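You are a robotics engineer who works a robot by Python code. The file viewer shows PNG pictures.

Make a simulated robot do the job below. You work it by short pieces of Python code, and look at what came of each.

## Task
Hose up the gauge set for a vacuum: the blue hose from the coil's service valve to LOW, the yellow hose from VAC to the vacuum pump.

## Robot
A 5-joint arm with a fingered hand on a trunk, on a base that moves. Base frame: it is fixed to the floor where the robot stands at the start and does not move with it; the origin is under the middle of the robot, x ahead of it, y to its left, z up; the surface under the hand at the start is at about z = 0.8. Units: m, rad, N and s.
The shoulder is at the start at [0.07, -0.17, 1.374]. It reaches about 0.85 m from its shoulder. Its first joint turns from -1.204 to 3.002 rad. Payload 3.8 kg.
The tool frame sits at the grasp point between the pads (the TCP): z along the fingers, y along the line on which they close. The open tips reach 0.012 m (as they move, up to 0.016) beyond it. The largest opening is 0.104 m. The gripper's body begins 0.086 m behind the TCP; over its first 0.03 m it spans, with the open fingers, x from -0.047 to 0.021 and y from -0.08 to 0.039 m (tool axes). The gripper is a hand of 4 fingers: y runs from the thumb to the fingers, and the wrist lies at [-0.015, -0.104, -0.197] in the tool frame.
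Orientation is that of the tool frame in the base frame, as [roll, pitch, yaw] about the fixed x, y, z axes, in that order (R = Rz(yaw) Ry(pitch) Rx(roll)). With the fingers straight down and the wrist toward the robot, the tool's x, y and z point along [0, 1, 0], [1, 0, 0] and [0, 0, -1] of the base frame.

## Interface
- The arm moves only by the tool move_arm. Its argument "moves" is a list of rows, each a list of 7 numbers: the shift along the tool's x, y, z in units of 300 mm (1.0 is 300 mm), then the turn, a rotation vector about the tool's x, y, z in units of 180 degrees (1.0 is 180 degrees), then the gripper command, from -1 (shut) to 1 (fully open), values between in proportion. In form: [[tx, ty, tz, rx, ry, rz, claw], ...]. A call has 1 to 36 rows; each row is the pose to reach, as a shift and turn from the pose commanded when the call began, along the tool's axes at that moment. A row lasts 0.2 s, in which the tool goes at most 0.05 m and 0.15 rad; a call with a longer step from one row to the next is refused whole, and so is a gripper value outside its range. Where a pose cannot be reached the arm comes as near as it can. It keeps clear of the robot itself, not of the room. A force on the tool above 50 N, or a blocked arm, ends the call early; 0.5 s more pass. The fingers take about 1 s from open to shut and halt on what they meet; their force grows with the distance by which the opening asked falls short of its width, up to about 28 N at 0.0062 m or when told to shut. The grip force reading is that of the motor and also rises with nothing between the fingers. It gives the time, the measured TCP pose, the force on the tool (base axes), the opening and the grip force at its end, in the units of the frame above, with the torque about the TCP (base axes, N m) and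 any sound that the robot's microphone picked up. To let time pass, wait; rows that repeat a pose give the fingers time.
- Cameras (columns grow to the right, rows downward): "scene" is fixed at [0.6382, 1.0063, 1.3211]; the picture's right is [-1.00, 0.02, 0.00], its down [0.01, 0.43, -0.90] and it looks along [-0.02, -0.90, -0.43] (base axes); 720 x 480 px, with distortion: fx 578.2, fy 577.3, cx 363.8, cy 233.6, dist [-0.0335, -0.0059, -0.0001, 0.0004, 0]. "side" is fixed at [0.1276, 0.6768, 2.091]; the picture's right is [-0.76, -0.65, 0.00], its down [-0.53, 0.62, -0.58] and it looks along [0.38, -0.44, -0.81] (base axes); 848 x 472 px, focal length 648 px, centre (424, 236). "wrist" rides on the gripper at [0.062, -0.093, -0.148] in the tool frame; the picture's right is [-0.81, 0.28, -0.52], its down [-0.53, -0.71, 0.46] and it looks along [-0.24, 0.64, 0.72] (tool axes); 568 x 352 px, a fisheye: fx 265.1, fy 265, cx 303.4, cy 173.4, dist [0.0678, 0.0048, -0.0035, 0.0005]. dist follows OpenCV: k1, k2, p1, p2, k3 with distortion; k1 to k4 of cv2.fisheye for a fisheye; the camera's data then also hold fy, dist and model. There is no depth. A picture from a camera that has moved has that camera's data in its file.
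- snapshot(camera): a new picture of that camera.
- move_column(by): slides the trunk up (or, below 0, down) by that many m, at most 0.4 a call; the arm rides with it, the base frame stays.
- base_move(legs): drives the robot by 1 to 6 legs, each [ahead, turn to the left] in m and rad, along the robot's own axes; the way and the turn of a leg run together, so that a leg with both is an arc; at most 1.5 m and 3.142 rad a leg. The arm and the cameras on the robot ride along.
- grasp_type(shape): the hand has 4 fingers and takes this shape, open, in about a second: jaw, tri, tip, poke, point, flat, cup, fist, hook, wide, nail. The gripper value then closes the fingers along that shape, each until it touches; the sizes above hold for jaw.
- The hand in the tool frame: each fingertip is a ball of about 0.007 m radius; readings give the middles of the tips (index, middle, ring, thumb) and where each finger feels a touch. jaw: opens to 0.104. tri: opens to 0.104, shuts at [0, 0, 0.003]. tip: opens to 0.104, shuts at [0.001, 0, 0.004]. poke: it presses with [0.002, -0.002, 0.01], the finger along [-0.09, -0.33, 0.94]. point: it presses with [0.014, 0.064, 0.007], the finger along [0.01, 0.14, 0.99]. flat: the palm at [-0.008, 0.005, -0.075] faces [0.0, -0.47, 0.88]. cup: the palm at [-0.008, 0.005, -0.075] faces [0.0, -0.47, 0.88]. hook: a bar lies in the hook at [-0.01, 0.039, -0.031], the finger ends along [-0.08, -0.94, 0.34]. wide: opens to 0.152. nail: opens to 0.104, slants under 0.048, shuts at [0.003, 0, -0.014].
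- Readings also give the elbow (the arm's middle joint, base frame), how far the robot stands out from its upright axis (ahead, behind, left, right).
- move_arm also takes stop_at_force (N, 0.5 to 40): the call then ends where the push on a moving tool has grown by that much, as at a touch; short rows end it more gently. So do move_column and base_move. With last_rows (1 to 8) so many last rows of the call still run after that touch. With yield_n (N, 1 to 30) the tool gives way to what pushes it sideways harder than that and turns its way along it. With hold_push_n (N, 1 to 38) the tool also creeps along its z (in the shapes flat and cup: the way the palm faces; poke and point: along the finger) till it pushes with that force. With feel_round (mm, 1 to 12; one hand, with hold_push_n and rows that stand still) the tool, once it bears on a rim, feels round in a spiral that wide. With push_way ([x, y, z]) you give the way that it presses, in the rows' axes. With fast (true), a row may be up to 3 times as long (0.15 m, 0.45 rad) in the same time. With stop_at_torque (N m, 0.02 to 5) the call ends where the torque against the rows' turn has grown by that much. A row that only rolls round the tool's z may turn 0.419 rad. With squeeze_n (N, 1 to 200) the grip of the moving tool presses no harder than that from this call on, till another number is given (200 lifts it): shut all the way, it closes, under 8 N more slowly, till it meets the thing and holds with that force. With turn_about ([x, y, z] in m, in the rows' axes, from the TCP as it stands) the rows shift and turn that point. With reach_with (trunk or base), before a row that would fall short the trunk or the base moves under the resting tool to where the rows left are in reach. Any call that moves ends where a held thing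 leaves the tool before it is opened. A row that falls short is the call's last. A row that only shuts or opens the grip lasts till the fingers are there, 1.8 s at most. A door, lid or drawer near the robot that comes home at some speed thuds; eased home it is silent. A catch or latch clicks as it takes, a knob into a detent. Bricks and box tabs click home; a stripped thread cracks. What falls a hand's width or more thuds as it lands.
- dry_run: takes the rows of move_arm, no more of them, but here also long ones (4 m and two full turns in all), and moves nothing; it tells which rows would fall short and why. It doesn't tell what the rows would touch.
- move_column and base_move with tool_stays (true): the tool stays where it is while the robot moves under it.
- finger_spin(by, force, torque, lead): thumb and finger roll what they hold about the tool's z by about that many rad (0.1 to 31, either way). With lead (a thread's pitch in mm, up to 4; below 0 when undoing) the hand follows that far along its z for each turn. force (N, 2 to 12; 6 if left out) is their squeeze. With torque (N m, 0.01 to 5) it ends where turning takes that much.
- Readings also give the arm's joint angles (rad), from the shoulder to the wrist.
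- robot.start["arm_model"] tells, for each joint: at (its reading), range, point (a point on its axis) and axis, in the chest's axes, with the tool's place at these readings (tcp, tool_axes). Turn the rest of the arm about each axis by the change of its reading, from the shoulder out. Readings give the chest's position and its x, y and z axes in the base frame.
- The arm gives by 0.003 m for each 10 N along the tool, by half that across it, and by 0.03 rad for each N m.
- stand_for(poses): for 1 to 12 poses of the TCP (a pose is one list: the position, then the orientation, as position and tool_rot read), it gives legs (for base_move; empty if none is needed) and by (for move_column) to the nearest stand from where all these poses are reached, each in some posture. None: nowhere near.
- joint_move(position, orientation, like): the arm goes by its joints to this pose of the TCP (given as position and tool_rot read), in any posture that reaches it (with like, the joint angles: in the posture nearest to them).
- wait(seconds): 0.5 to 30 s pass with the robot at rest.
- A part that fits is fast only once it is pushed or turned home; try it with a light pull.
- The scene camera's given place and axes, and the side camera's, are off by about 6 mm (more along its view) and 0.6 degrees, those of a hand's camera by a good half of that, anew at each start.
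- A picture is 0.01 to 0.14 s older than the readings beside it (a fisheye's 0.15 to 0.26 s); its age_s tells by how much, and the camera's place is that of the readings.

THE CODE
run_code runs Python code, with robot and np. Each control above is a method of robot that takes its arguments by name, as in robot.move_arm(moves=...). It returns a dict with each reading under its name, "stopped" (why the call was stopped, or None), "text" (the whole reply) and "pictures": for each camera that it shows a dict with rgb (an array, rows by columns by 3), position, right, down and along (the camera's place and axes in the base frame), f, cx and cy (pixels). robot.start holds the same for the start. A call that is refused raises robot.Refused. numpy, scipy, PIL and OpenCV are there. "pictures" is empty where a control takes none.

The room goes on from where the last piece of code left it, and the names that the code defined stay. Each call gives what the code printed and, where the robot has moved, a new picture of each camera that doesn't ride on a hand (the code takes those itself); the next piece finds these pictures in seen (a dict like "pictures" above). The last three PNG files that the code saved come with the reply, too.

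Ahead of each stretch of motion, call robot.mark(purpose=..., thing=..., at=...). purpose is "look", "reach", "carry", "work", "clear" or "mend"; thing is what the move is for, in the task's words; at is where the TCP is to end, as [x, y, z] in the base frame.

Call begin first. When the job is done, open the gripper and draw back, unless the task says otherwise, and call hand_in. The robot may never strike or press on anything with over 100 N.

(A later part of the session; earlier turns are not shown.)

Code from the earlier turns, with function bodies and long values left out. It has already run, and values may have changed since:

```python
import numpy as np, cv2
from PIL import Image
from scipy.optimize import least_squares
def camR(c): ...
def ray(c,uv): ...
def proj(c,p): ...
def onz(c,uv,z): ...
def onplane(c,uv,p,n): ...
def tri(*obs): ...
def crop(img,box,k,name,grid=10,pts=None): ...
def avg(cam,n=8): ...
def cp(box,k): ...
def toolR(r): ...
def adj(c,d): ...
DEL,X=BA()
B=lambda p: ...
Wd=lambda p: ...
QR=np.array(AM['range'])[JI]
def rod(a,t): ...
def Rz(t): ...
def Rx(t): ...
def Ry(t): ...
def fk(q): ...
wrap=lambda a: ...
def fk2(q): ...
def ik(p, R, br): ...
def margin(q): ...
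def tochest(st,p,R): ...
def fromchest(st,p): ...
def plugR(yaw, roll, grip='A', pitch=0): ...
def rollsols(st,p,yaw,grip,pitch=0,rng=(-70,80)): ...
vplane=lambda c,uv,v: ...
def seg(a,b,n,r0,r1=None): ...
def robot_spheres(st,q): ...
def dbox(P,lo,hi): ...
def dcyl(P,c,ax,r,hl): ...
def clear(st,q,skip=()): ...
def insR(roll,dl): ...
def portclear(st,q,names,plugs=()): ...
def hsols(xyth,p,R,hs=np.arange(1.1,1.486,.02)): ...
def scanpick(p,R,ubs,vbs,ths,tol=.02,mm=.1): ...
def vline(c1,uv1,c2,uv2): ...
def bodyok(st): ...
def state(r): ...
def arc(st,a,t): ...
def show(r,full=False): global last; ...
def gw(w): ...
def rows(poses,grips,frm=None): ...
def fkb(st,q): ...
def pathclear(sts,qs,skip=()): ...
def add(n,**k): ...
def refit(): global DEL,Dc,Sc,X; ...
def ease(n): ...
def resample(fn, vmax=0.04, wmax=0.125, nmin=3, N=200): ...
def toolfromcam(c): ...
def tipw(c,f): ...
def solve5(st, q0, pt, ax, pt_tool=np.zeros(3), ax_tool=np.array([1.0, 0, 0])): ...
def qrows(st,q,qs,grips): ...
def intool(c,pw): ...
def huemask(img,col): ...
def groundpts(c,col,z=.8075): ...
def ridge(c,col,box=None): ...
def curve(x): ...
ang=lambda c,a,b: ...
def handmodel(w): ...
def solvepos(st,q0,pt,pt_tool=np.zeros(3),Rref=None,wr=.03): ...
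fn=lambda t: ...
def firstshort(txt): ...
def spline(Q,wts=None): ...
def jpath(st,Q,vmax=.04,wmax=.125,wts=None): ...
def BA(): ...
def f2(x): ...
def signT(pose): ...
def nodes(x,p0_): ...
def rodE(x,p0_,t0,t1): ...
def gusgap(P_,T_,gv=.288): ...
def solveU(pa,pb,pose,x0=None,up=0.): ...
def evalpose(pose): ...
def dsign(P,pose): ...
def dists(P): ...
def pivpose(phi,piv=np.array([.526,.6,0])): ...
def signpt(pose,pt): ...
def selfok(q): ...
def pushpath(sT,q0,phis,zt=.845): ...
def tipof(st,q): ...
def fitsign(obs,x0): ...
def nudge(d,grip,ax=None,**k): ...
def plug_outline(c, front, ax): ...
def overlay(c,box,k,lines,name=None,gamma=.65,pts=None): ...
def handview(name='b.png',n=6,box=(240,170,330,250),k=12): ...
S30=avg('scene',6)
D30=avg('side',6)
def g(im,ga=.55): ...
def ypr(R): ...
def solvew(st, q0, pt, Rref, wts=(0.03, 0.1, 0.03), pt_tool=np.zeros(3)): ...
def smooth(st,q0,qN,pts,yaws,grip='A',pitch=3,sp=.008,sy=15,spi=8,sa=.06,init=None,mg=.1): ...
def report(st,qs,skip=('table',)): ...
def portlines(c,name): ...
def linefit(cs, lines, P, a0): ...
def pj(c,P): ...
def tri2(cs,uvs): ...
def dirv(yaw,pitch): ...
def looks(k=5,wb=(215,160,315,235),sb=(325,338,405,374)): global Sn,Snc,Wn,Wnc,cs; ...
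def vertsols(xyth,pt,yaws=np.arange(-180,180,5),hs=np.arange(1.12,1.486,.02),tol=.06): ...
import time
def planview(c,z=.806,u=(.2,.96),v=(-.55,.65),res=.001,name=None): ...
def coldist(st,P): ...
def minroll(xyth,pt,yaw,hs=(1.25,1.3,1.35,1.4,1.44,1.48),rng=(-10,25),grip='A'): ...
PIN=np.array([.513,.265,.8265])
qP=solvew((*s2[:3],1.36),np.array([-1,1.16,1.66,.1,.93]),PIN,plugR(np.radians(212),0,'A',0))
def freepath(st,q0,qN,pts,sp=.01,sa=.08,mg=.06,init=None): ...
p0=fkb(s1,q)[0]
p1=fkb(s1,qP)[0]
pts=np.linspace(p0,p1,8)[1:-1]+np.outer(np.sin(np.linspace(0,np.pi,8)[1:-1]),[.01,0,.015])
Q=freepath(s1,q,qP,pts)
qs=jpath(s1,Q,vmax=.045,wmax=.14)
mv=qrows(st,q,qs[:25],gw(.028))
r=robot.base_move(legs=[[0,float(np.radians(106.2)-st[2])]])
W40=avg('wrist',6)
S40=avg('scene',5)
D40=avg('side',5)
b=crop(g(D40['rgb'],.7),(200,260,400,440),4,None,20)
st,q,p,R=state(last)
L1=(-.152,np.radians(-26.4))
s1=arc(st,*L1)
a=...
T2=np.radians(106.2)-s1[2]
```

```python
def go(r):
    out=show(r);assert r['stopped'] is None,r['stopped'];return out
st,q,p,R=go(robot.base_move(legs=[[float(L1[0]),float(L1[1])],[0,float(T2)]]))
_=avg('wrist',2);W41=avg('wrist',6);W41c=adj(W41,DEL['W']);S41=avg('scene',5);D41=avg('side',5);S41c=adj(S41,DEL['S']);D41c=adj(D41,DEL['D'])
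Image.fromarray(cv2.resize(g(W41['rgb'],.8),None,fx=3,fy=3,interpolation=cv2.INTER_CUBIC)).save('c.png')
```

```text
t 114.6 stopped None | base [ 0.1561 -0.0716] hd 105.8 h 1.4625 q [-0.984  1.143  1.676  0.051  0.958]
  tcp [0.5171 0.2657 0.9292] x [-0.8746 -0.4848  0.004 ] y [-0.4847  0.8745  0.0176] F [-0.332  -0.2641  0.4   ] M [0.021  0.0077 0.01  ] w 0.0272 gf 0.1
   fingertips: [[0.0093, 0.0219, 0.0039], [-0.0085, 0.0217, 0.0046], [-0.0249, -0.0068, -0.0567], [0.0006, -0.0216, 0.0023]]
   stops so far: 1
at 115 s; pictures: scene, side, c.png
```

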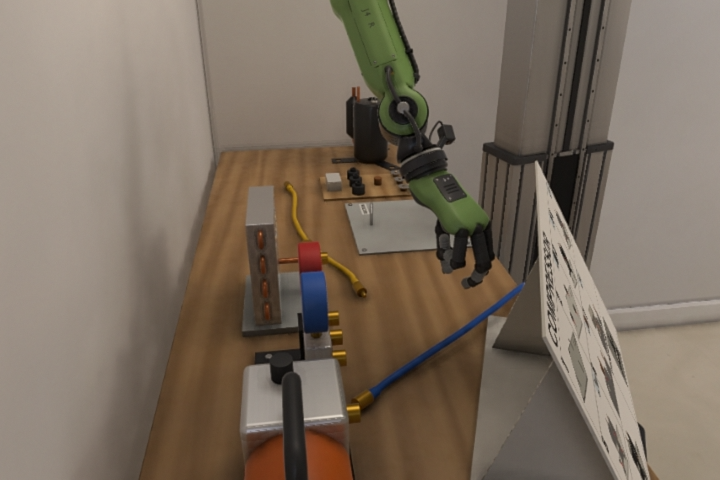

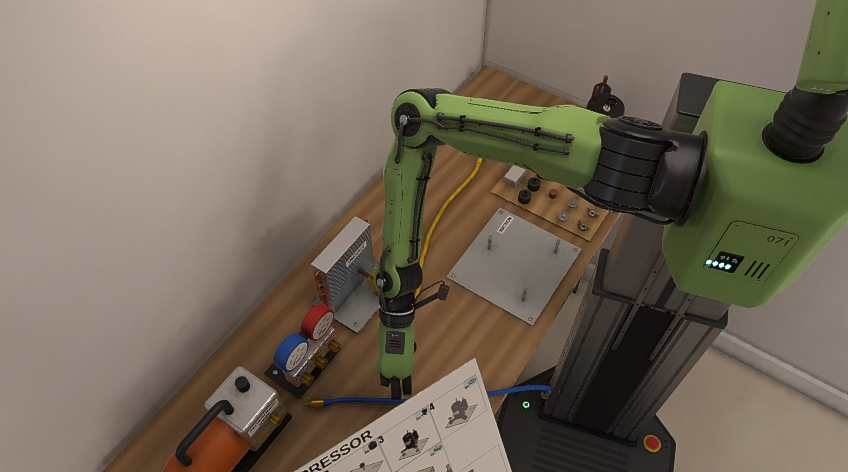

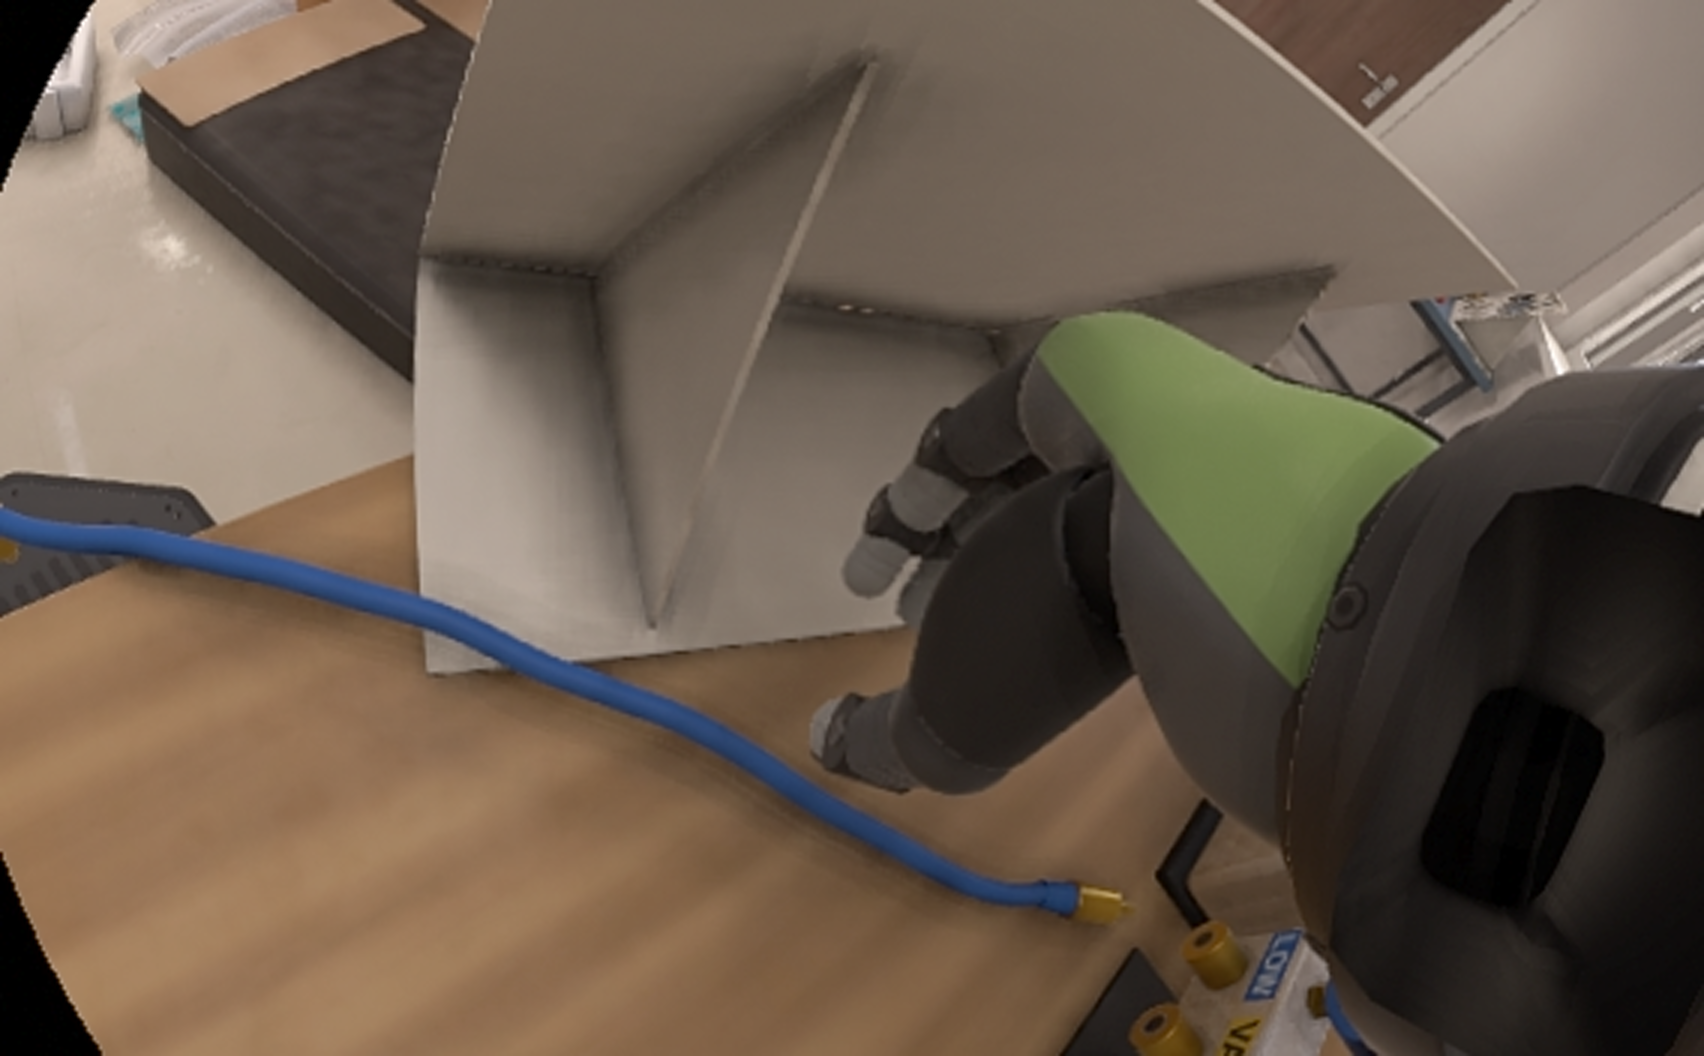

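```python
from scipy.spatial import cKDTree
def cline(c,col,xr,step=2,yr=(0,9999)):
    vv,uu=np.nonzero(huemask(c['rgb'],col));m=(vv>yr[0])&(vv<yr[1]);vv,uu=vv[m],uu[m]
    return np.array([(x,vv[uu==x].mean()) for x in range(xr[0],xr[1],step) if (uu==x).sum()>1])
Lw=cline(W41c,'blue',(60,335),3,(160,310));Ls=cline(S41c,'blue',(376,521),2,(280,400));Ld=cline(D41c,'blue',(328,388),2,(390,410))
out=[]
for uv in Lw[::4]:
    zs=np.arange(.79,.85,.00025);P=np.array([B(onz(W41c,uv,z)) for z in zs]);s=pj(S41c,P);e=np.abs(np.interp(s[:,0],Ls[:,0],Ls[:,1])-s[:,1]);i=e.argmin()
    out.append(P[i]);print(uv.round(1),P[i].round(4),e[i].round(2),'tool',(R.T@(P[i]-p)).round(4))
```

```text
[ 60. 183.] [0.365  0.1382 0.8132] 0.05 tool [ 0.1944 -0.0398  0.116 ]
[ 72. 186.] [0.3751 0.1483 0.8172] 0.02 tool [ 0.1806 -0.0358  0.1121]
[ 84. 188.] [0.3836 0.1584 0.8205] 0.03 tool [ 0.1683 -0.031   0.1088]
[ 96. 191.] [0.3922 0.1678 0.8222] 0.03 tool [ 0.1562 -0.027   0.1071]
[108.  194.5] [0.4013 0.1767 0.8242] 0.05 tool [ 0.144  -0.0235  0.1051]
[120. 198.] [0.41   0.1855 0.8255] 0.02 tool [ 0.1321 -0.02    0.1039]
[132. 201.] [0.4186 0.1942 0.828 ] 0.09 tool [ 0.1204 -0.0166  0.1014]
[144. 205.] [0.4272 0.2026 0.828 ] 0.06 tool [ 0.1088 -0.0133  0.1014]
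[156. 210.] [0.4369 0.2105 0.8282] 0.08 tool [ 0.0965 -0.0111  0.1012]
[168.  215.5] [0.4469 0.2182 0.828 ] 0.05 tool [ 0.084  -0.0093  0.1014]
[180.  221.5] [0.4575 0.2255 0.8277] 0.01 tool [ 0.0712 -0.008   0.1016]
[192. 226.] [0.467  0.2334 0.8282] 0.09 tool [ 0.059  -0.0057  0.1011]
[204. 231.] [0.4771 0.2412 0.828 ] 0.02 tool [ 0.0464 -0.0038  0.1013]
[216. 235.] [0.4866 0.2492 0.829 ] 0.01 tool [ 0.0342 -0.0014  0.1003]
[228. 240.] [0.4971 0.2571 0.8287] 0.04 tool [0.0212 0.0004 0.1006]
[240. 246.] [0.5087 0.2651 0.827 ] 0.04 tool [0.0072 0.0018 0.1023]
[252.  253.5] [0.5221 0.2723 0.8252] 0.03 tool [-0.008   0.0015  0.104 ]
[264. 262.] [0.537  0.2796 0.822 ] 0.09 tool [-0.0246  0.0006  0.1071]
[276. 269.] [0.5513 0.2876 0.8197] 0.03 tool [-0.041   0.0007  0.1093]
[288.  275.5] [0.5658 0.2959 0.818 ] 0.08 tool [-0.0577  0.0008  0.111 ]
[300.  282.5] [0.5818 0.3046 0.8152] 0.05 tool [-0.0759  0.0006  0.1137]
[312. 289.] [0.5983 0.3139 0.8125] 0.08 tool [-0.0949  0.0008  0.1164]
[324. 295.] [0.6154 0.3238 0.8102] 0.07 tool [-0.1146  0.0011  0.1185]
at 115 s; pictures: none, as the robot has not moved
```

```python
st,q,p,R=go(robot.move_column(by=-.101))
_=avg('wrist',2);W42=avg('wrist',5);W42c=adj(W42,DEL['W']);S42=avg('scene',4);S42c=adj(S42,DEL['S'])
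Lw=cline(W42c,'blue',(200,296),3,(140,260));Ls=cline(S42c,'blue',(376,521),2,(280,400))
for uv in Lw[::4]:
    zs=np.arange(.80,.85,.00025);P=np.array([B(onz(W42c,uv,z)) for z in zs]);s=pj(S42c,P);e=np.abs(np.interp(s[:,0],Ls[:,0],Ls[:,1])-s[:,1]);i=e.argmin()
    print(uv.round(1),P[i].round(4),e[i].round(2),'tool',(R.T@(P[i]-p)).round(4))
crop(g(W42['rgb'],.6),(220,150,330,260),9,'a.png');crop(g(S42['rgb'],.7),(410,280,510,370),10,'b.png')
```

```text
t 116.3 stopped None | base [ 0.1561 -0.0733] hd 105.8 h 1.3625 q [-0.984  1.143  1.676  0.051  0.958]
  tcp [0.517  0.2672 0.8278] x [-0.8746 -0.4848  0.004 ] y [-0.4847  0.8745  0.0176] F [-0.0138 -1.0049 -0.1   ] M [-0.0011 -0.0099  0.    ] w 0.0272 gf 0.0
   fingertips: [[0.0093, 0.0219, 0.0039], [-0.0085, 0.0217, 0.0046], [-0.0249, -0.0068, -0.0567], [0.0006, -0.0216, 0.0023]]
   stops so far: 1
[200.  172.5] [0.4562 0.2232 0.8275] 0.07 tool [ 0.0745 -0.0091  0.0004]
[212.  177.5] [0.4628 0.2284 0.828 ] 0.04 tool [ 0.0662 -0.0077 -0.0001]
[224.  182.5] [0.4693 0.2339 0.828 ] 0.1 tool [ 0.0578 -0.006  -0.0001]
[236.  187.5] [0.476  0.2397 0.8277] 0.04 tool [ 0.0492 -0.0042  0.0002]
[248.  192.5] [0.4828 0.2454 0.8277] 0.08 tool [ 0.0405 -0.0025  0.0002]
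[260.  197.5] [0.4898 0.2513 0.8275] 0.0 tool [ 0.0314 -0.0007  0.0004]
[272.  203.5] [0.4976 0.2571 0.827 ] 0.03 tool [0.0218 0.0005 0.0009]
[284.  210.5] [0.5064 0.2624 0.8267] 0.01 tool [0.0116 0.0009 0.0011]
at 116 s; pictures: scene, side, a.png, b.png
```

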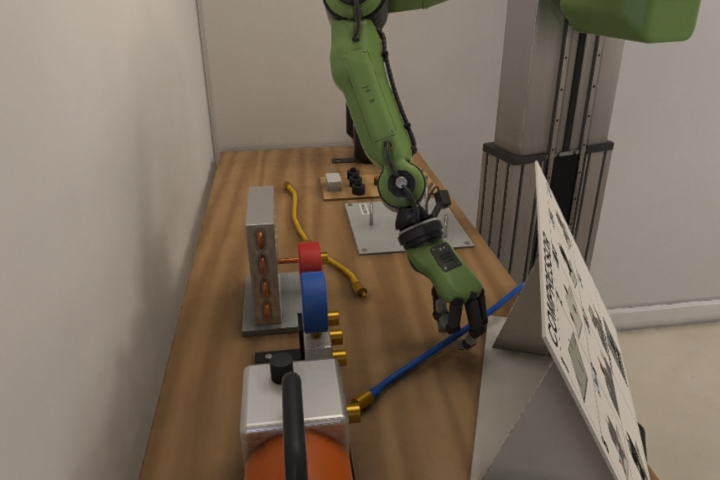

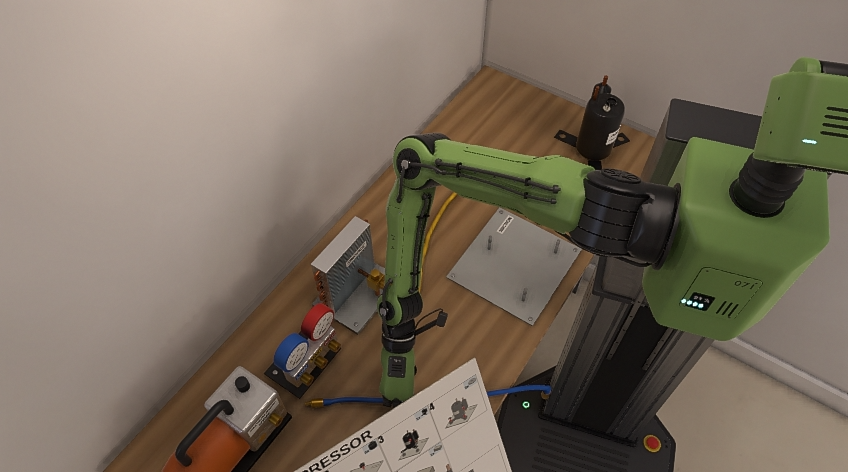

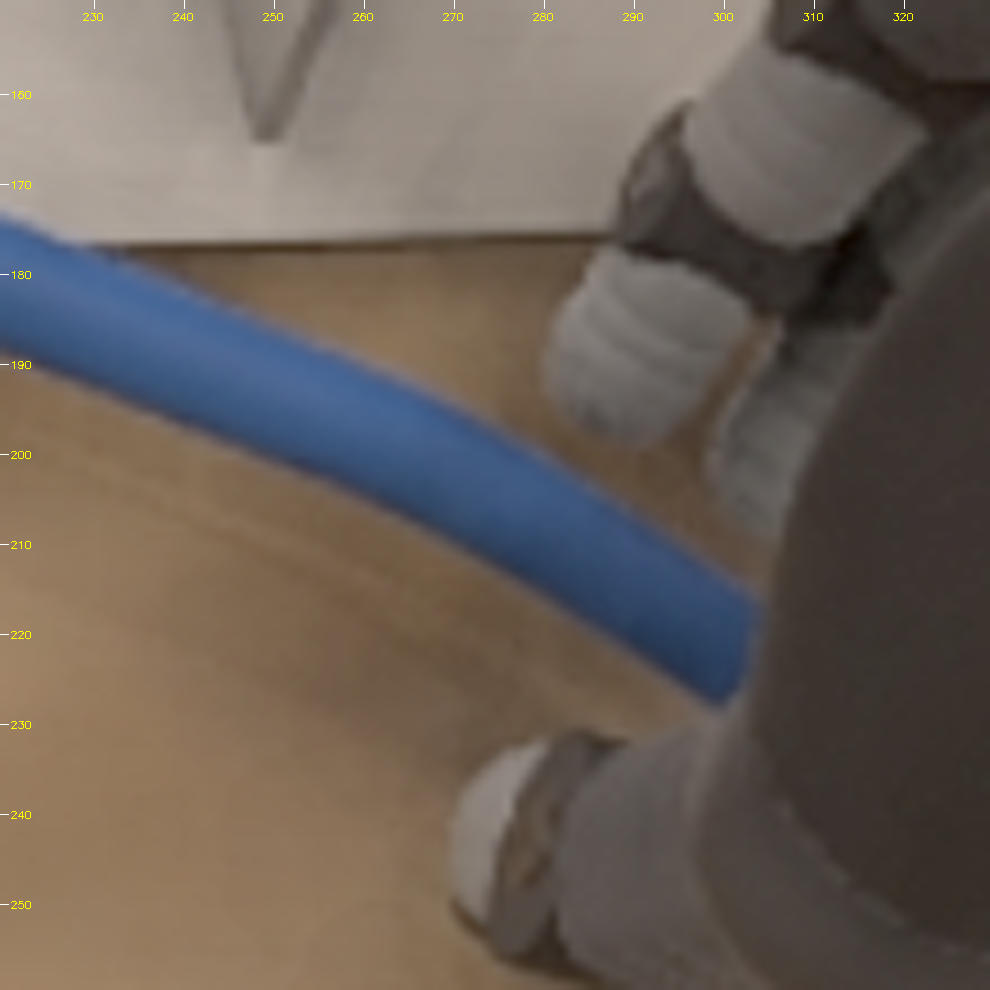

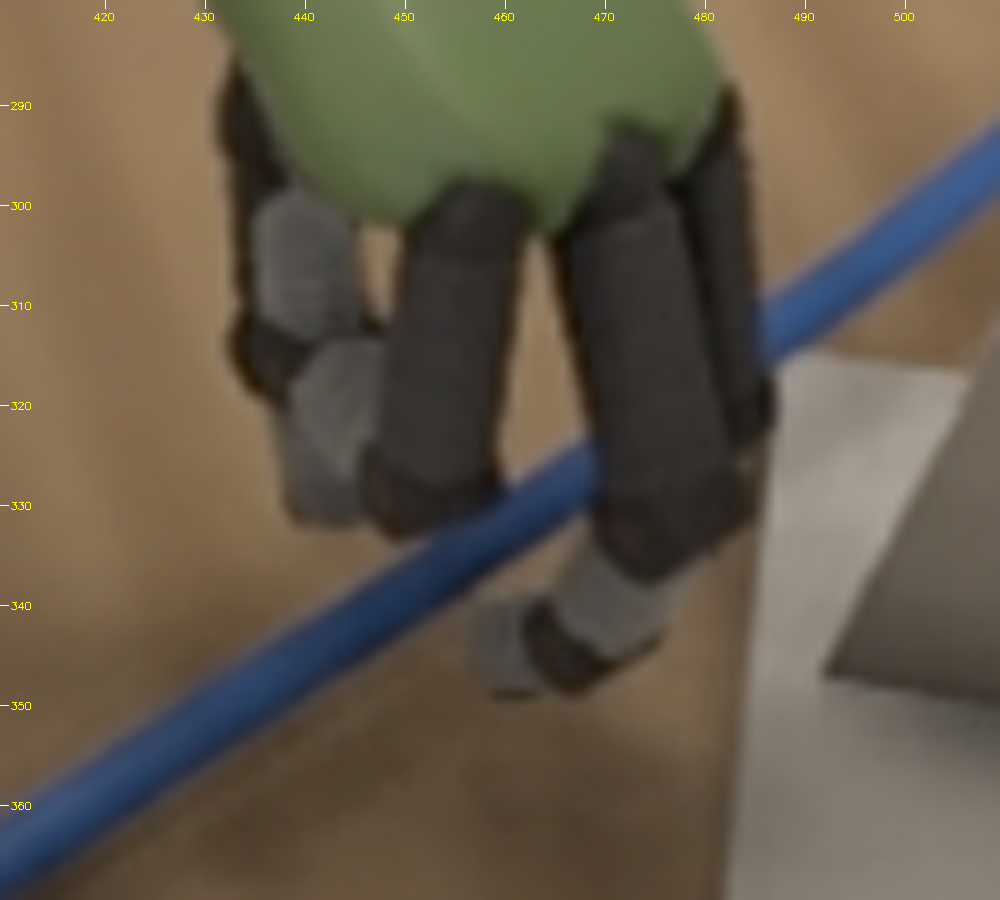

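```python
st,q,p,R=go(robot.move_arm(moves=[[0,0,0,0,0,0,-1]]*2,squeeze_n=15))
_=avg('wrist',2);W43=avg('wrist',4)
crop(g(W43['rgb'],.6),(220,150,330,260),9,'a.png')
```

```text
t 118.5 stopped None | base [ 0.1563 -0.0733] hd 105.8 h 1.3625 q [-0.984  1.143  1.67   0.056  0.958]
  tcp [0.517  0.2672 0.8274] x [-0.8761 -0.4822  0.001 ] y [-0.4821  0.876   0.0166] F [0.  0.  0.2] M [ 0.0034  0.0298 -0.07  ] w 0.0 gf 15.0
   mean force: [-0.26, 0.06, -0.06]
   fingertips: [[0.0098, 0.0042, 0.004], [-0.0065, 0.0047, 0.0036], [-0.0251, -0.0063, -0.0631], [0.002, -0.0165, 0.0046]]
   joints allow a turn about the tool's z of: [0.0, 0.0]
   stops so far: 1
at 119 s; pictures: scene, side, a.png
```

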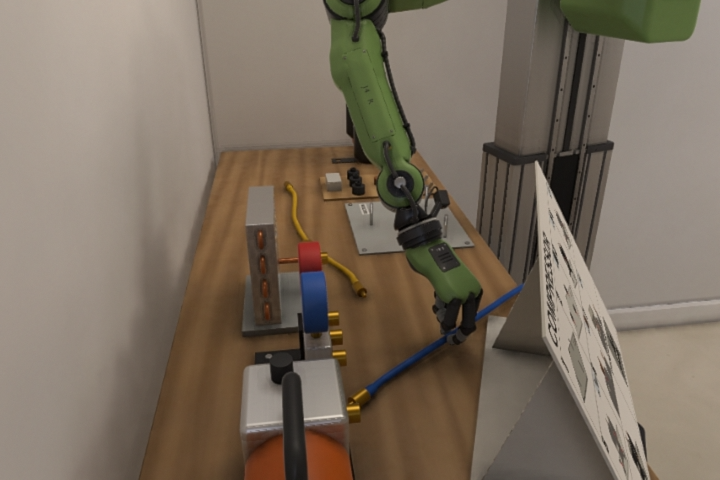

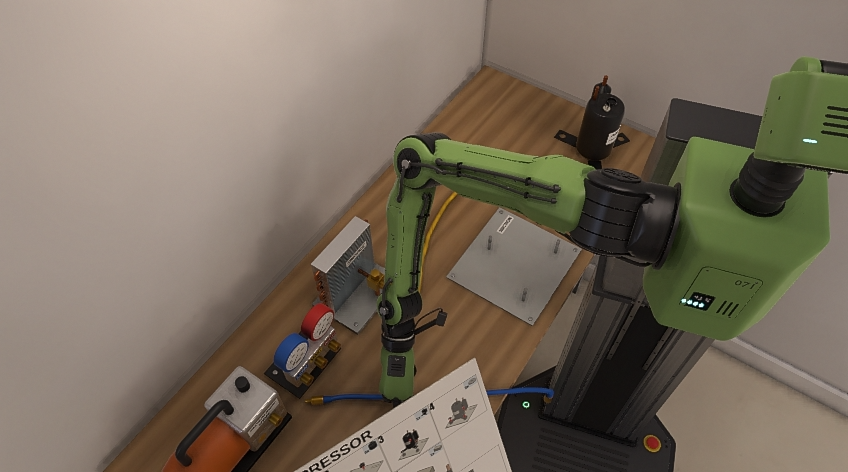

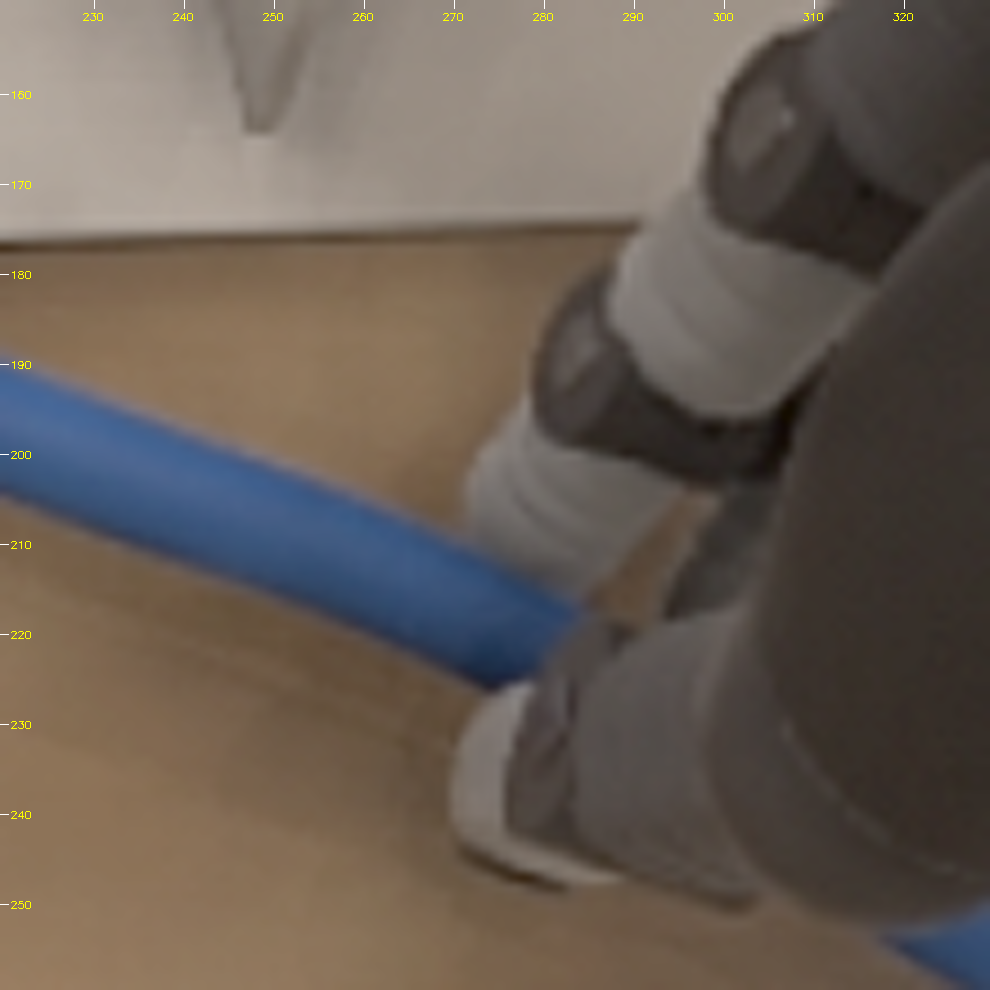

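```python
st,q,p,R=go(robot.move_column(by=.118))
_=avg('wrist',2);W44=avg('wrist',3);S44=avg('scene',3);D44=avg('side',3)
Image.fromarray(cv2.resize(g(W44['rgb'],.8),None,fx=2.5,fy=2.5,interpolation=cv2.INTER_CUBIC)).save('c.png')
crop(g(S44['rgb'],.8),(320,200,580,430),4,'a.png',20)
```

```text
t 122.2 stopped None | base [ 0.156 -0.074] hd 105.8 h 1.4828 q [-0.984  1.138  1.669  0.056  0.953]
  tcp [0.5192 0.2655 0.946 ] x [-0.8761 -0.4822 -0.002 ] y [-0.4821  0.8759  0.0186] F [ 0.576   0.6389 -2.6   ] M [ 0.0772 -0.0289 -0.02  ] w 0.0 gf 15.2
   fingertips: [[0.0096, 0.0051, 0.0047], [-0.0092, 0.0062, 0.0049], [-0.025, -0.0048, -0.0651], [0.002, -0.0165, 0.0046]]
   stops so far: 1
at 124 s; pictures: scene, side, c.png, a.png
```

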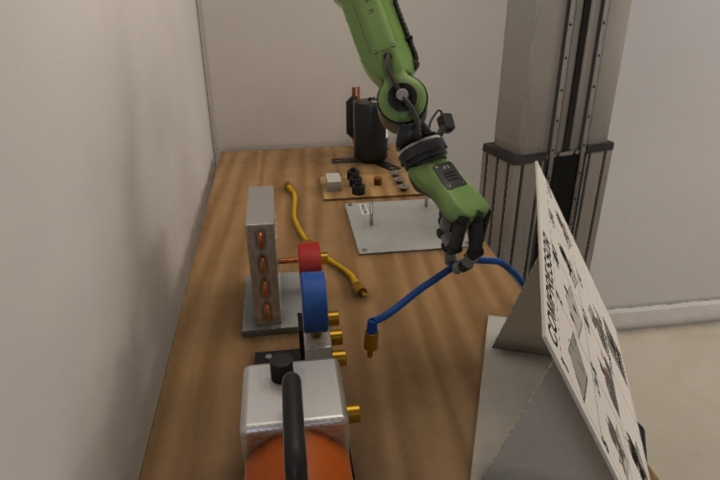

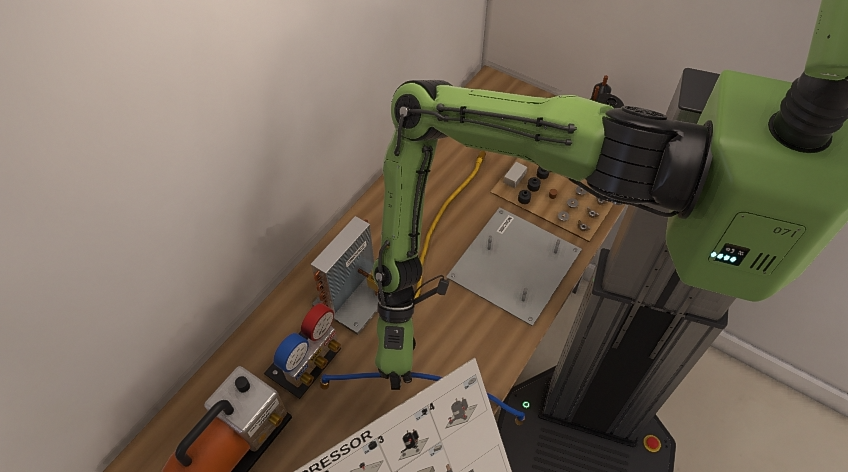

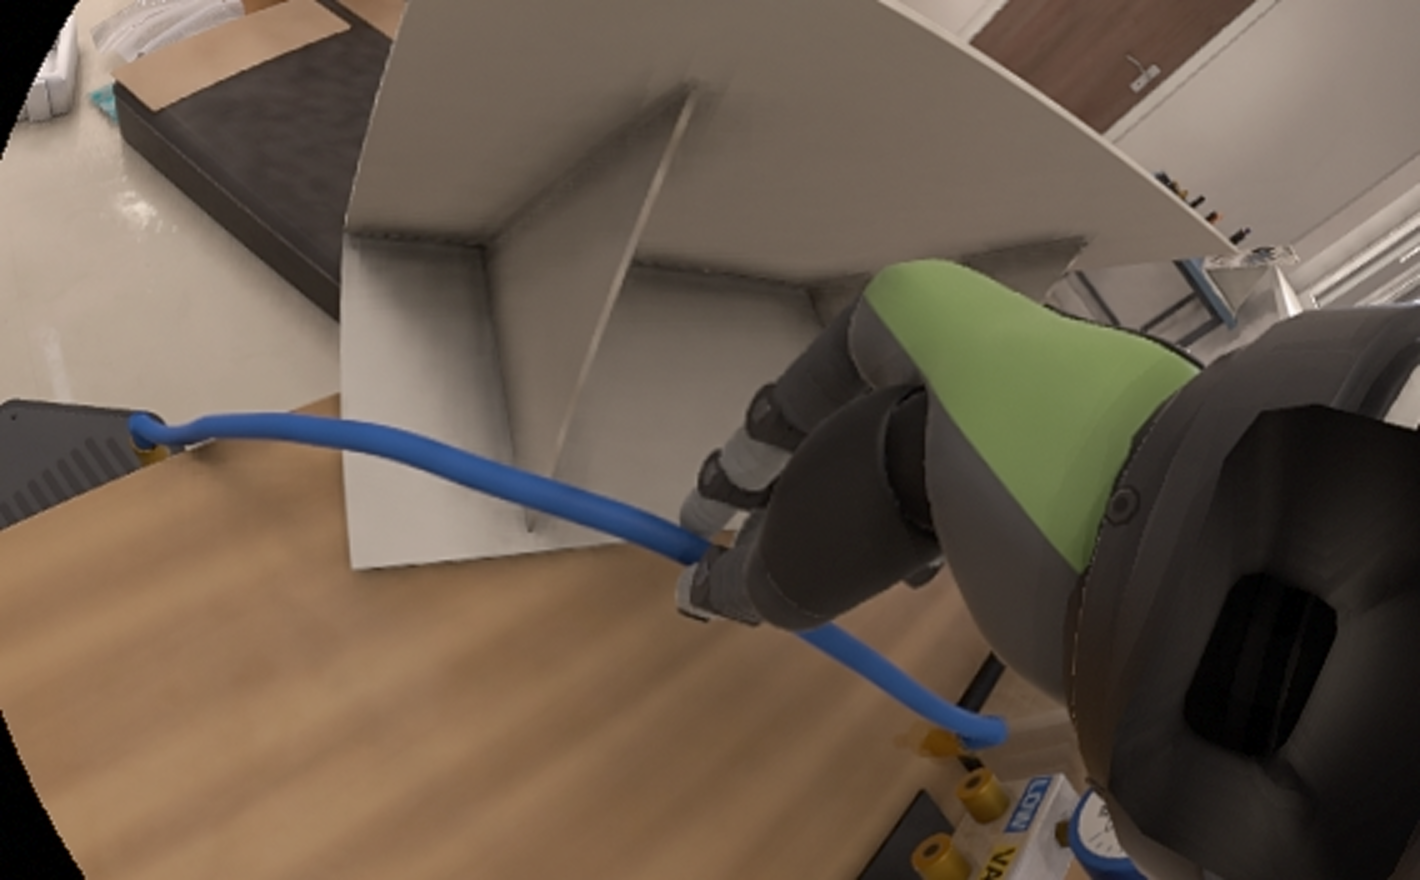

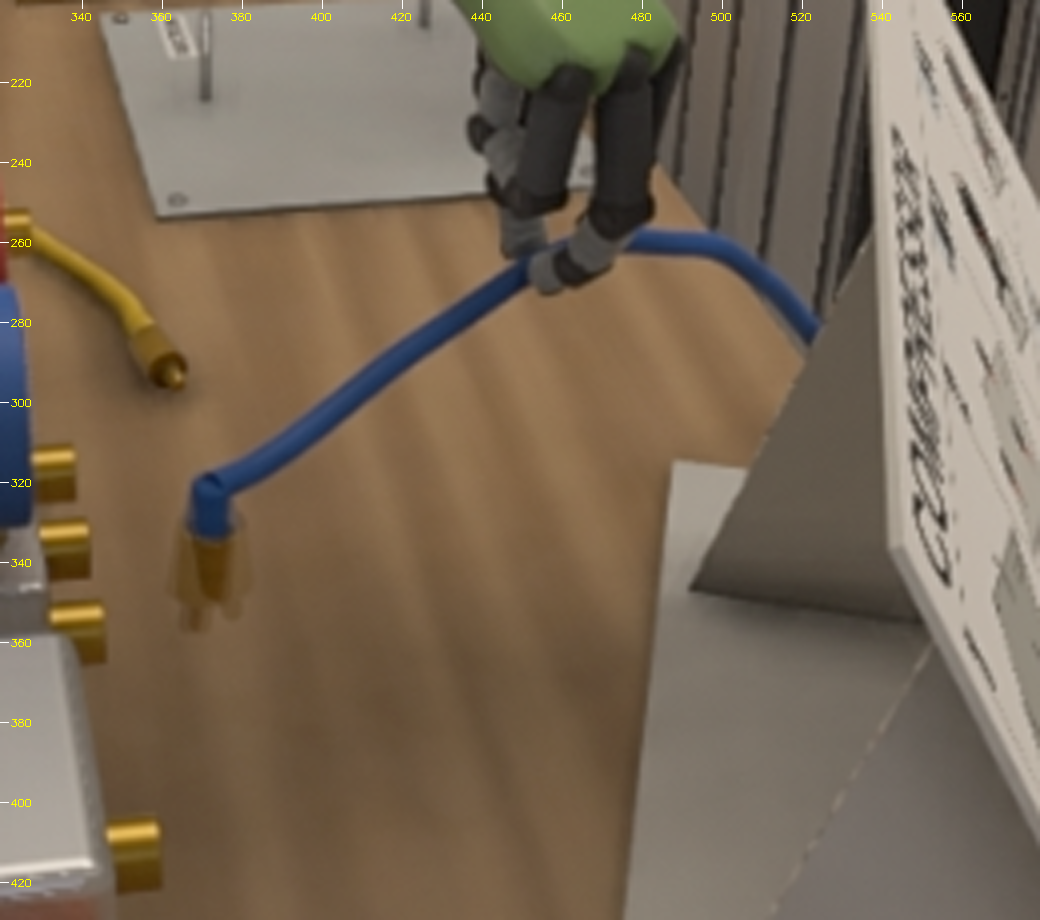

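```python
r=robot.wait(seconds=1.5);st,q,p,R=show(r)
W45=avg('wrist',2);S45=avg('scene',2);D45=avg('side',2);W45c=adj(W45,DEL['W']);S45c=adj(S45,DEL['S']);D45c=adj(D45,DEL['D'])
print('N pivot',tri2([S45c,D45c,W45c],[(372,321),(325,379),(398,292)]))
print('F pivot',tri2([D45c,W45c],[(521,415),(56,170)]))
Lw=cline(W45c,'blue',(60,280),3,(160,240));Ls=cline(S45c,'blue',(478,523),2,(250,300))
for uv in Lw[::5]:
    zs=np.arange(.79,.97,.0005);P=np.array([B(onz(W45c,uv,z)) for z in zs]);s=pj(S45c,P);e=np.abs(np.interp(s[:,0],Ls[:,0],Ls[:,1])-s[:,1])+10*(s[:,0]>523);i=e.argmin()
    print(uv.round(1),P[i].round(4),e[i].round(2))
crop(g(D45['rgb'],.7),(470,380,550,440),10,'a.png')
```

```text
t 128.3 stopped None | base [ 0.1562 -0.0724] hd 105.8 h 1.4819 q [-0.983  1.14   1.669  0.054  0.953]
  tcp [0.518  0.268  0.9456] x [-0.8761 -0.4822 -0.    ] y [-0.4821  0.8759  0.0186] F [-0.4226 -1.059  -1.4   ] M [ 0.0574 -0.0267  0.    ] w 0.0 gf 14.0
   mean force: [-0.23, 0.03, -1.04]
   fingertips: [[0.0096, 0.0051, 0.0047], [-0.0092, 0.0062, 0.0049], [-0.025, -0.0048, -0.0651], [0.002, -0.0165, 0.0046]]
   stops so far: 1
N pivot (array([0.6479, 0.3436, 0.9121]), array([ 3.06,  1.12, -0.36, -0.4 ,  1.33,  2.15]))
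F pivot (array([0.3107, 0.1374, 0.7635]), array([ 0.22, -0.15,  0.16,  0.03]))
[ 60. 172.] [0.3529 0.143  0.8265] 10.03
[ 75. 173.] [0.3739 0.1565 0.8505] 7.53
[ 90.  170.5] [0.38   0.17   0.8555] 5.79
[105. 170.] [0.3854 0.183  0.856 ] 1.72
[120.  171.5] [0.3965 0.1938 0.864 ] 0.02
[135.  173.5] [0.4133 0.2009 0.884 ] 0.08
[150. 176.] [0.4267 0.2075 0.898 ] 0.04
[165.  179.5] [0.4382 0.2138 0.9075] 0.06
[180. 185.] [0.4496 0.2195 0.9145] 0.08
[195. 191.] [0.4599 0.2257 0.9185] 0.18
[210.  195.5] [0.469  0.2319 0.923 ] 0.06
[225. 200.] [0.4782 0.2374 0.9285] 0.18
[240. 205.] [0.487  0.2439 0.931 ] 0.1
[255. 211.] [0.4966 0.2493 0.9345] 0.04
[270. 217.] [0.5061 0.2546 0.938 ] 0.13
at 128 s; pictures: scene, side, a.png
```

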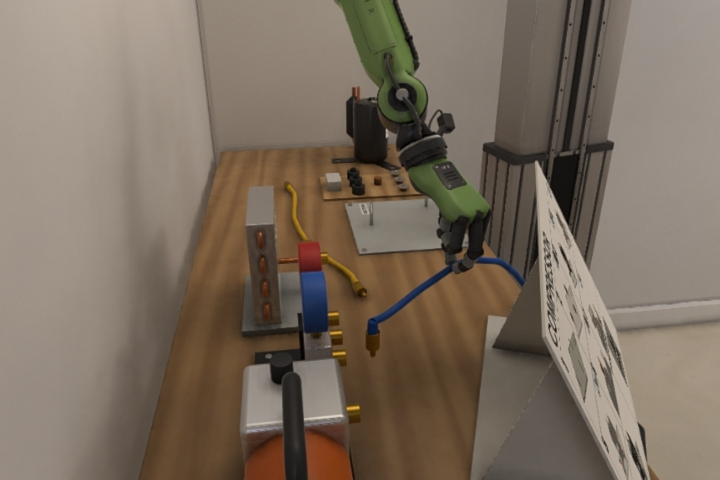

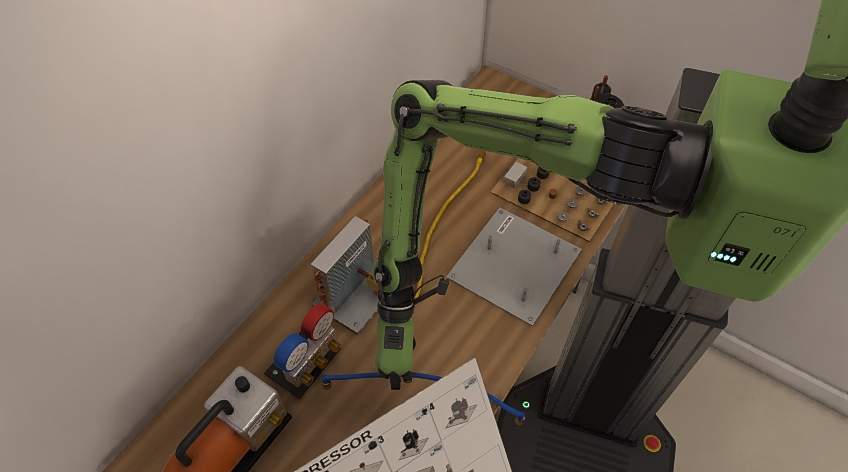

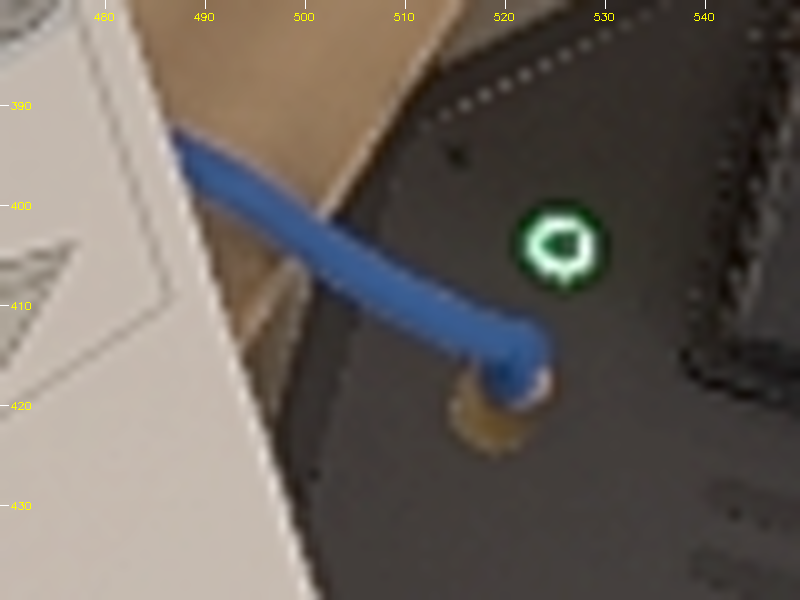

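```python
st,q,p,R=state(last)
for pt,yaw,h in(((.53,.24,1.07),212,1.482),((.56,.18,1.08),235,1.482),((.585,.125,1.07),260,1.482),((.585,.125,.89),260,1.30),((.572,.042,.835),260,1.30),((.572,.042,.835),260,1.25)):
    s=(*st[:3],h)
    for br,r0,qq in rollsols(s,np.array(pt),np.radians(yaw),'A'):
        print(pt,h,br,'roll %.0f'%np.degrees(r0),qq.round(2),'self %.2f'%selfok(qq),pathclear([s],[qq]))
print('N pick from here')
for pt in((.603,.218,.813),(.59,.15,.813)):
    print(pt,[(int(y),round(float(h),2),br) for y,e,h,br,qq in vertsols(st[:3],pt,yaws=np.arange(40,125,5))])
```

```text
(0.572, 0.042, 0.835) 1.3 0 roll 73 [-1.05  0.71  2.22 -1.62 -0.57] self 0.66 {'table': -0.005}
(0.572, 0.042, 0.835) 1.25 0 roll 79 [-1.09  0.79  2.36 -1.8  -0.51] self 0.74 {'table': -0.009}
N pick from here
(0.603, 0.218, 0.813) [(70, 1.48, 0), (75, 1.48, 0), (80, 1.46, 0), (85, 1.46, 0), (90, 1.44, 0), (95, 1.42, 0), (100, 1.4, 0), (105, 1.4, 0), (110, 1.38, 0), (115, 1.36, 0), (120, 1.32, 0)]
(0.59, 0.15, 0.813) [(70, 1.48, 0), (75, 1.46, 0), (80, 1.44, 0), (85, 1.42, 0), (90, 1.4, 0), (95, 1.38, 0), (100, 1.36, 0), (105, 1.34, 0)]
at 128 s; pictures: none, as the robot has not moved
```

```python
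st,q,p,R=state(last)
for yaw in(220,230,240,250):
    for pt in((.56,.17,.835),(.545,.10,.835)):
        a=minroll(st[:3],pt,yaw,hs=(1.25,1.3,1.35,1.4,1.44,1.48),rng=(-15,55))
        print(yaw,pt,None if a is None else ('roll %.0f'%np.degrees(a[0]),a[1],a[2].round(2)))
t0=time.time()
for back in(0,.08,.16,.24):
    for turn in(-40,-30,-20,-10,0,10):
        s=arc(st,-back,np.radians(turn))
        if bodyok(s)<.02: continue
        a=minroll(s[:3],(.572,.042,.835),260,hs=(1.2,1.25,1.3,1.35,1.4,1.44,1.48),rng=(-15,55))
        print(back,turn,np.round(s[:2],3),None if a is None else ('roll %.0f'%np.degrees(a[0]),a[1],a[2].round(2)))
```

```text
220 (0.56, 0.17, 0.835) None
220 (0.545, 0.1, 0.835) None
230 (0.56, 0.17, 0.835) None
230 (0.545, 0.1, 0.835) None
240 (0.56, 0.17, 0.835) None
240 (0.545, 0.1, 0.835) None
250 (0.56, 0.17, 0.835) None
250 (0.545, 0.1, 0.835) None
0 -40 [ 0.156 -0.072] ('roll 49', 1.48, array([-0.28,  0.22,  1.55, -1.23, -1.75]))
0 -30 [ 0.156 -0.072] ('roll 53', 1.48, array([-0.41,  0.31,  1.59, -1.18, -1.52]))
0 -20 [ 0.156 -0.072] None
0 -10 [ 0.156 -0.072] None
0 0 [ 0.156 -0.072] None
0.08 -40 [ 0.15  -0.151] ('roll 46', 1.48, array([-0.06,  0.16,  1.39, -1.29, -1.81]))
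0.08 -30 [ 0.157 -0.152] ('roll 51', 1.48, array([-0.19,  0.25,  1.46, -1.26, -1.6 ]))
0.08 -20 [ 0.164 -0.152] ('roll 55', 1.48, array([-0.32,  0.33,  1.51, -1.23, -1.37]))
0.08 -10 [ 0.171 -0.151] None
0.16 -40 [ 0.145 -0.229] ('roll 43', 1.48, array([ 0.17,  0.1 ,  1.14, -1.28, -1.83]))
0.16 -30 [ 0.158 -0.231] ('roll 48', 1.48, array([ 0.03,  0.19,  1.26, -1.28, -1.65]))
0.16 -20 [ 0.172 -0.231] ('roll 53', 1.48, array([-0.1 ,  0.28,  1.35, -1.28, -1.45]))
0.16 -10 [ 0.186 -0.229] None
0.24 -40 [ 0.139 -0.307] ('roll 40', 1.48, array([ 0.47,  0.06,  0.7 , -1.15, -1.84]))
0.24 -30 [ 0.159 -0.31 ] ('roll 45', 1.48, array([ 0.29,  0.15,  0.95, -1.23, -1.69]))
0.24 -20 [ 0.18 -0.31] ('roll 50', 1.48, array([ 0.14,  0.23,  1.11, -1.26, -1.5 ]))
0.24 -10 [ 0.201 -0.308] None
at 128 s; pictures: none, as the robot has not moved
```

```python
st,q,p,R=state(last)
def bestq(s,pt,yaw,q0s,roll=10,pitch=0,wts=(.004,.05,.05)):
    b=None
    for q0 in q0s:
        x=solvew(s,np.array(q0,float),np.array(pt),plugR(np.radians(yaw),np.radians(roll),'A',np.radians(pitch)),wts=wts);p1,R1=fkb(s,x);a=ypr(R1)
        c=np.linalg.norm(p1-pt)*1000+abs((a[0]-yaw+180)%360-180)+abs(a[1]-pitch)+.1*abs(a[2]+roll)+100*(selfok(x)<0)
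        if b is None or c<b[0]: b=(c,x,p1,a)
    return b
Q0=[q,[-1,.5,.8,.1,2],[-.6,.9,2,-1,1.5],[-1,1.6,2,-.5,1.5]]
for turn in(0,-20,-40):
  s0=arc(st,0,np.radians(turn));print('turn',turn)
  for pt,yaw,h in(((.54,.22,1.11),205,1.482),((.57,.10,1.11),180,1.482),((.59,.02,1.11),145,1.482),((.618,0,1.08),104,1.482),((.618,0,1.04),104,1.482),((.635,-.07,.98),104,1.482),((.648,-.135,.83),104,1.482),((.648,-.135,.83),104,1.3)):
    s=(*s0[:3],h);c,x,p1,a=bestq(s,pt,yaw,Q0)
    print('  ',pt,yaw,h,'->',x.round(2),np.linalg.norm(p1-pt).round(3),a.round(0),pathclear([s],[x]))
```

```text
turn 0
   (0.54, 0.22, 1.11) 205 1.482 -> [-0.96  1.27  2.48 -1.73  0.79] 0.0 [-152.  -47.  -22.] {'sign': 0.077}
   (0.57, 0.1, 1.11) 180 1.482 -> [-1.08  1.07  2.48 -1.98  0.76] 0.0 [-153.  -49.  -32.] {}
   (0.59, 0.02, 1.11) 145 1.482 -> [-1.12  0.89  0.73  1.83  2.15] 0.0 [109.  70. -19.] {}
   (0.618, 0, 1.08) 104 1.482 -> [-1.12  0.79  0.62  1.69  2.8 ] 0.0 [ 70.  35. -55.] {}
   (0.618, 0, 1.04) 104 1.482 -> [-1.12  0.84  2.15 -1.98  1.83] 0.0 [101. -47.   9.] {}
   (0.635, -0.07, 0.98) 104 1.482 -> [-1.12  0.66  0.6   1.26  2.4 ] 0.0 [ 92.  36. -42.] {}
   (0.648, -0.135, 0.83) 104 1.482 -> [-1.09  0.53  1.01  0.01  2.07] 0.0 [104.  -0. -22.] {'parts': 0.038, 'table': 0.01}
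   (0.648, -0.135, 0.83) 104 1.3 -> [-1.12  0.61  0.37  1.45  2.33] 0.0 [ 94.  36. -40.] {'parts': 0.043, 'table': 0.0}
turn -20
   (0.54, 0.22, 1.11) 205 1.482 -> [-0.16  0.62  0.73  1.98  0.71] 0.0 [-146.   -7.   81.] {'coil': 0.051}
   (0.57, 0.1, 1.11) 180 1.482 -> [-0.53  0.77  2.48 -1.98 -0.07] 0.0 [-154.  -36.  -38.] {}
   (0.59, 0.02, 1.11) 145 1.482 -> [-1.12  1.24  1.14  1.48  2.1 ] 0.0 [132.  70. -15.] {}
   (0.618, 0, 1.08) 104 1.482 -> [-1.12  1.16  2.43 -1.9   2.31] 0.0 [ 90. -14.  14.] {}
   (0.618, 0, 1.04) 104 1.482 -> [-1.12  1.12  2.32 -1.69  2.26] 0.0 [ 93. -13.   8.] {}
   (0.635, -0.07, 0.98) 104 1.482 -> [-1.12  0.95  2.08 -1.5   2.12] 0.0 [ 91. -20.   4.] {}
   (0.648, -0.135, 0.83) 104 1.482 -> [-0.99  0.69  1.29 -0.29  1.84] 0.0 [104.  -0. -16.] {'parts': 0.037, 'table': 0.012}
   (0.648, -0.135, 0.83) 104 1.3 -> [-1.12  0.88  0.75  1.29  2.31] 0.0 [ 92.  45. -34.] {'parts': 0.043, 'table': -0.005}
turn -40
   (0.54, 0.22, 1.11) 205 1.482 -> [0.17 0.23 0.53 1.98 0.88] 0.0 [-162.   11.   62.] {}
   (0.57, 0.1, 1.11) 180 1.482 -> [-0.94  1.78  2.46 -0.89  1.38] 0.0 [174. -13.  -3.] {}
   (0.59, 0.02, 1.11) 145 1.482 -> [-1.12  1.75  1.52  0.97  2.15] 0.0 [144.  53. -22.] {}
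   (0.618, 0, 1.08) 104 1.482 -> [-1.1   1.56  2.44 -1.4   2.34] 0.0 [104.  -0.   3.] {}
   (0.618, 0, 1.04) 104 1.482 -> [-0.86  1.1   2.32 -1.31  1.83] 0.0 [104.   0.  -0.] {}
   (0.635, -0.07, 0.98) 104 1.482 -> [-1.09  1.24  2.08 -0.93  2.04] 0.0 [104.   0.  -8.] {}
   (0.648, -0.135, 0.83) 104 1.482 -> [-0.73  0.68  1.43 -0.5   1.42] 0.0 [104.  -0.  -9.] {'parts': 0.033, 'table': 0.015}
   (0.648, -0.135, 0.83) 104 1.3 -> [-1.12  1.23  2.19 -1.39  2.03] 0.0 [ 94. -17.   2.] {'parts': 0.022, 'table': 0.016}
at 128 s; pictures: none, as the robot has not moved
```

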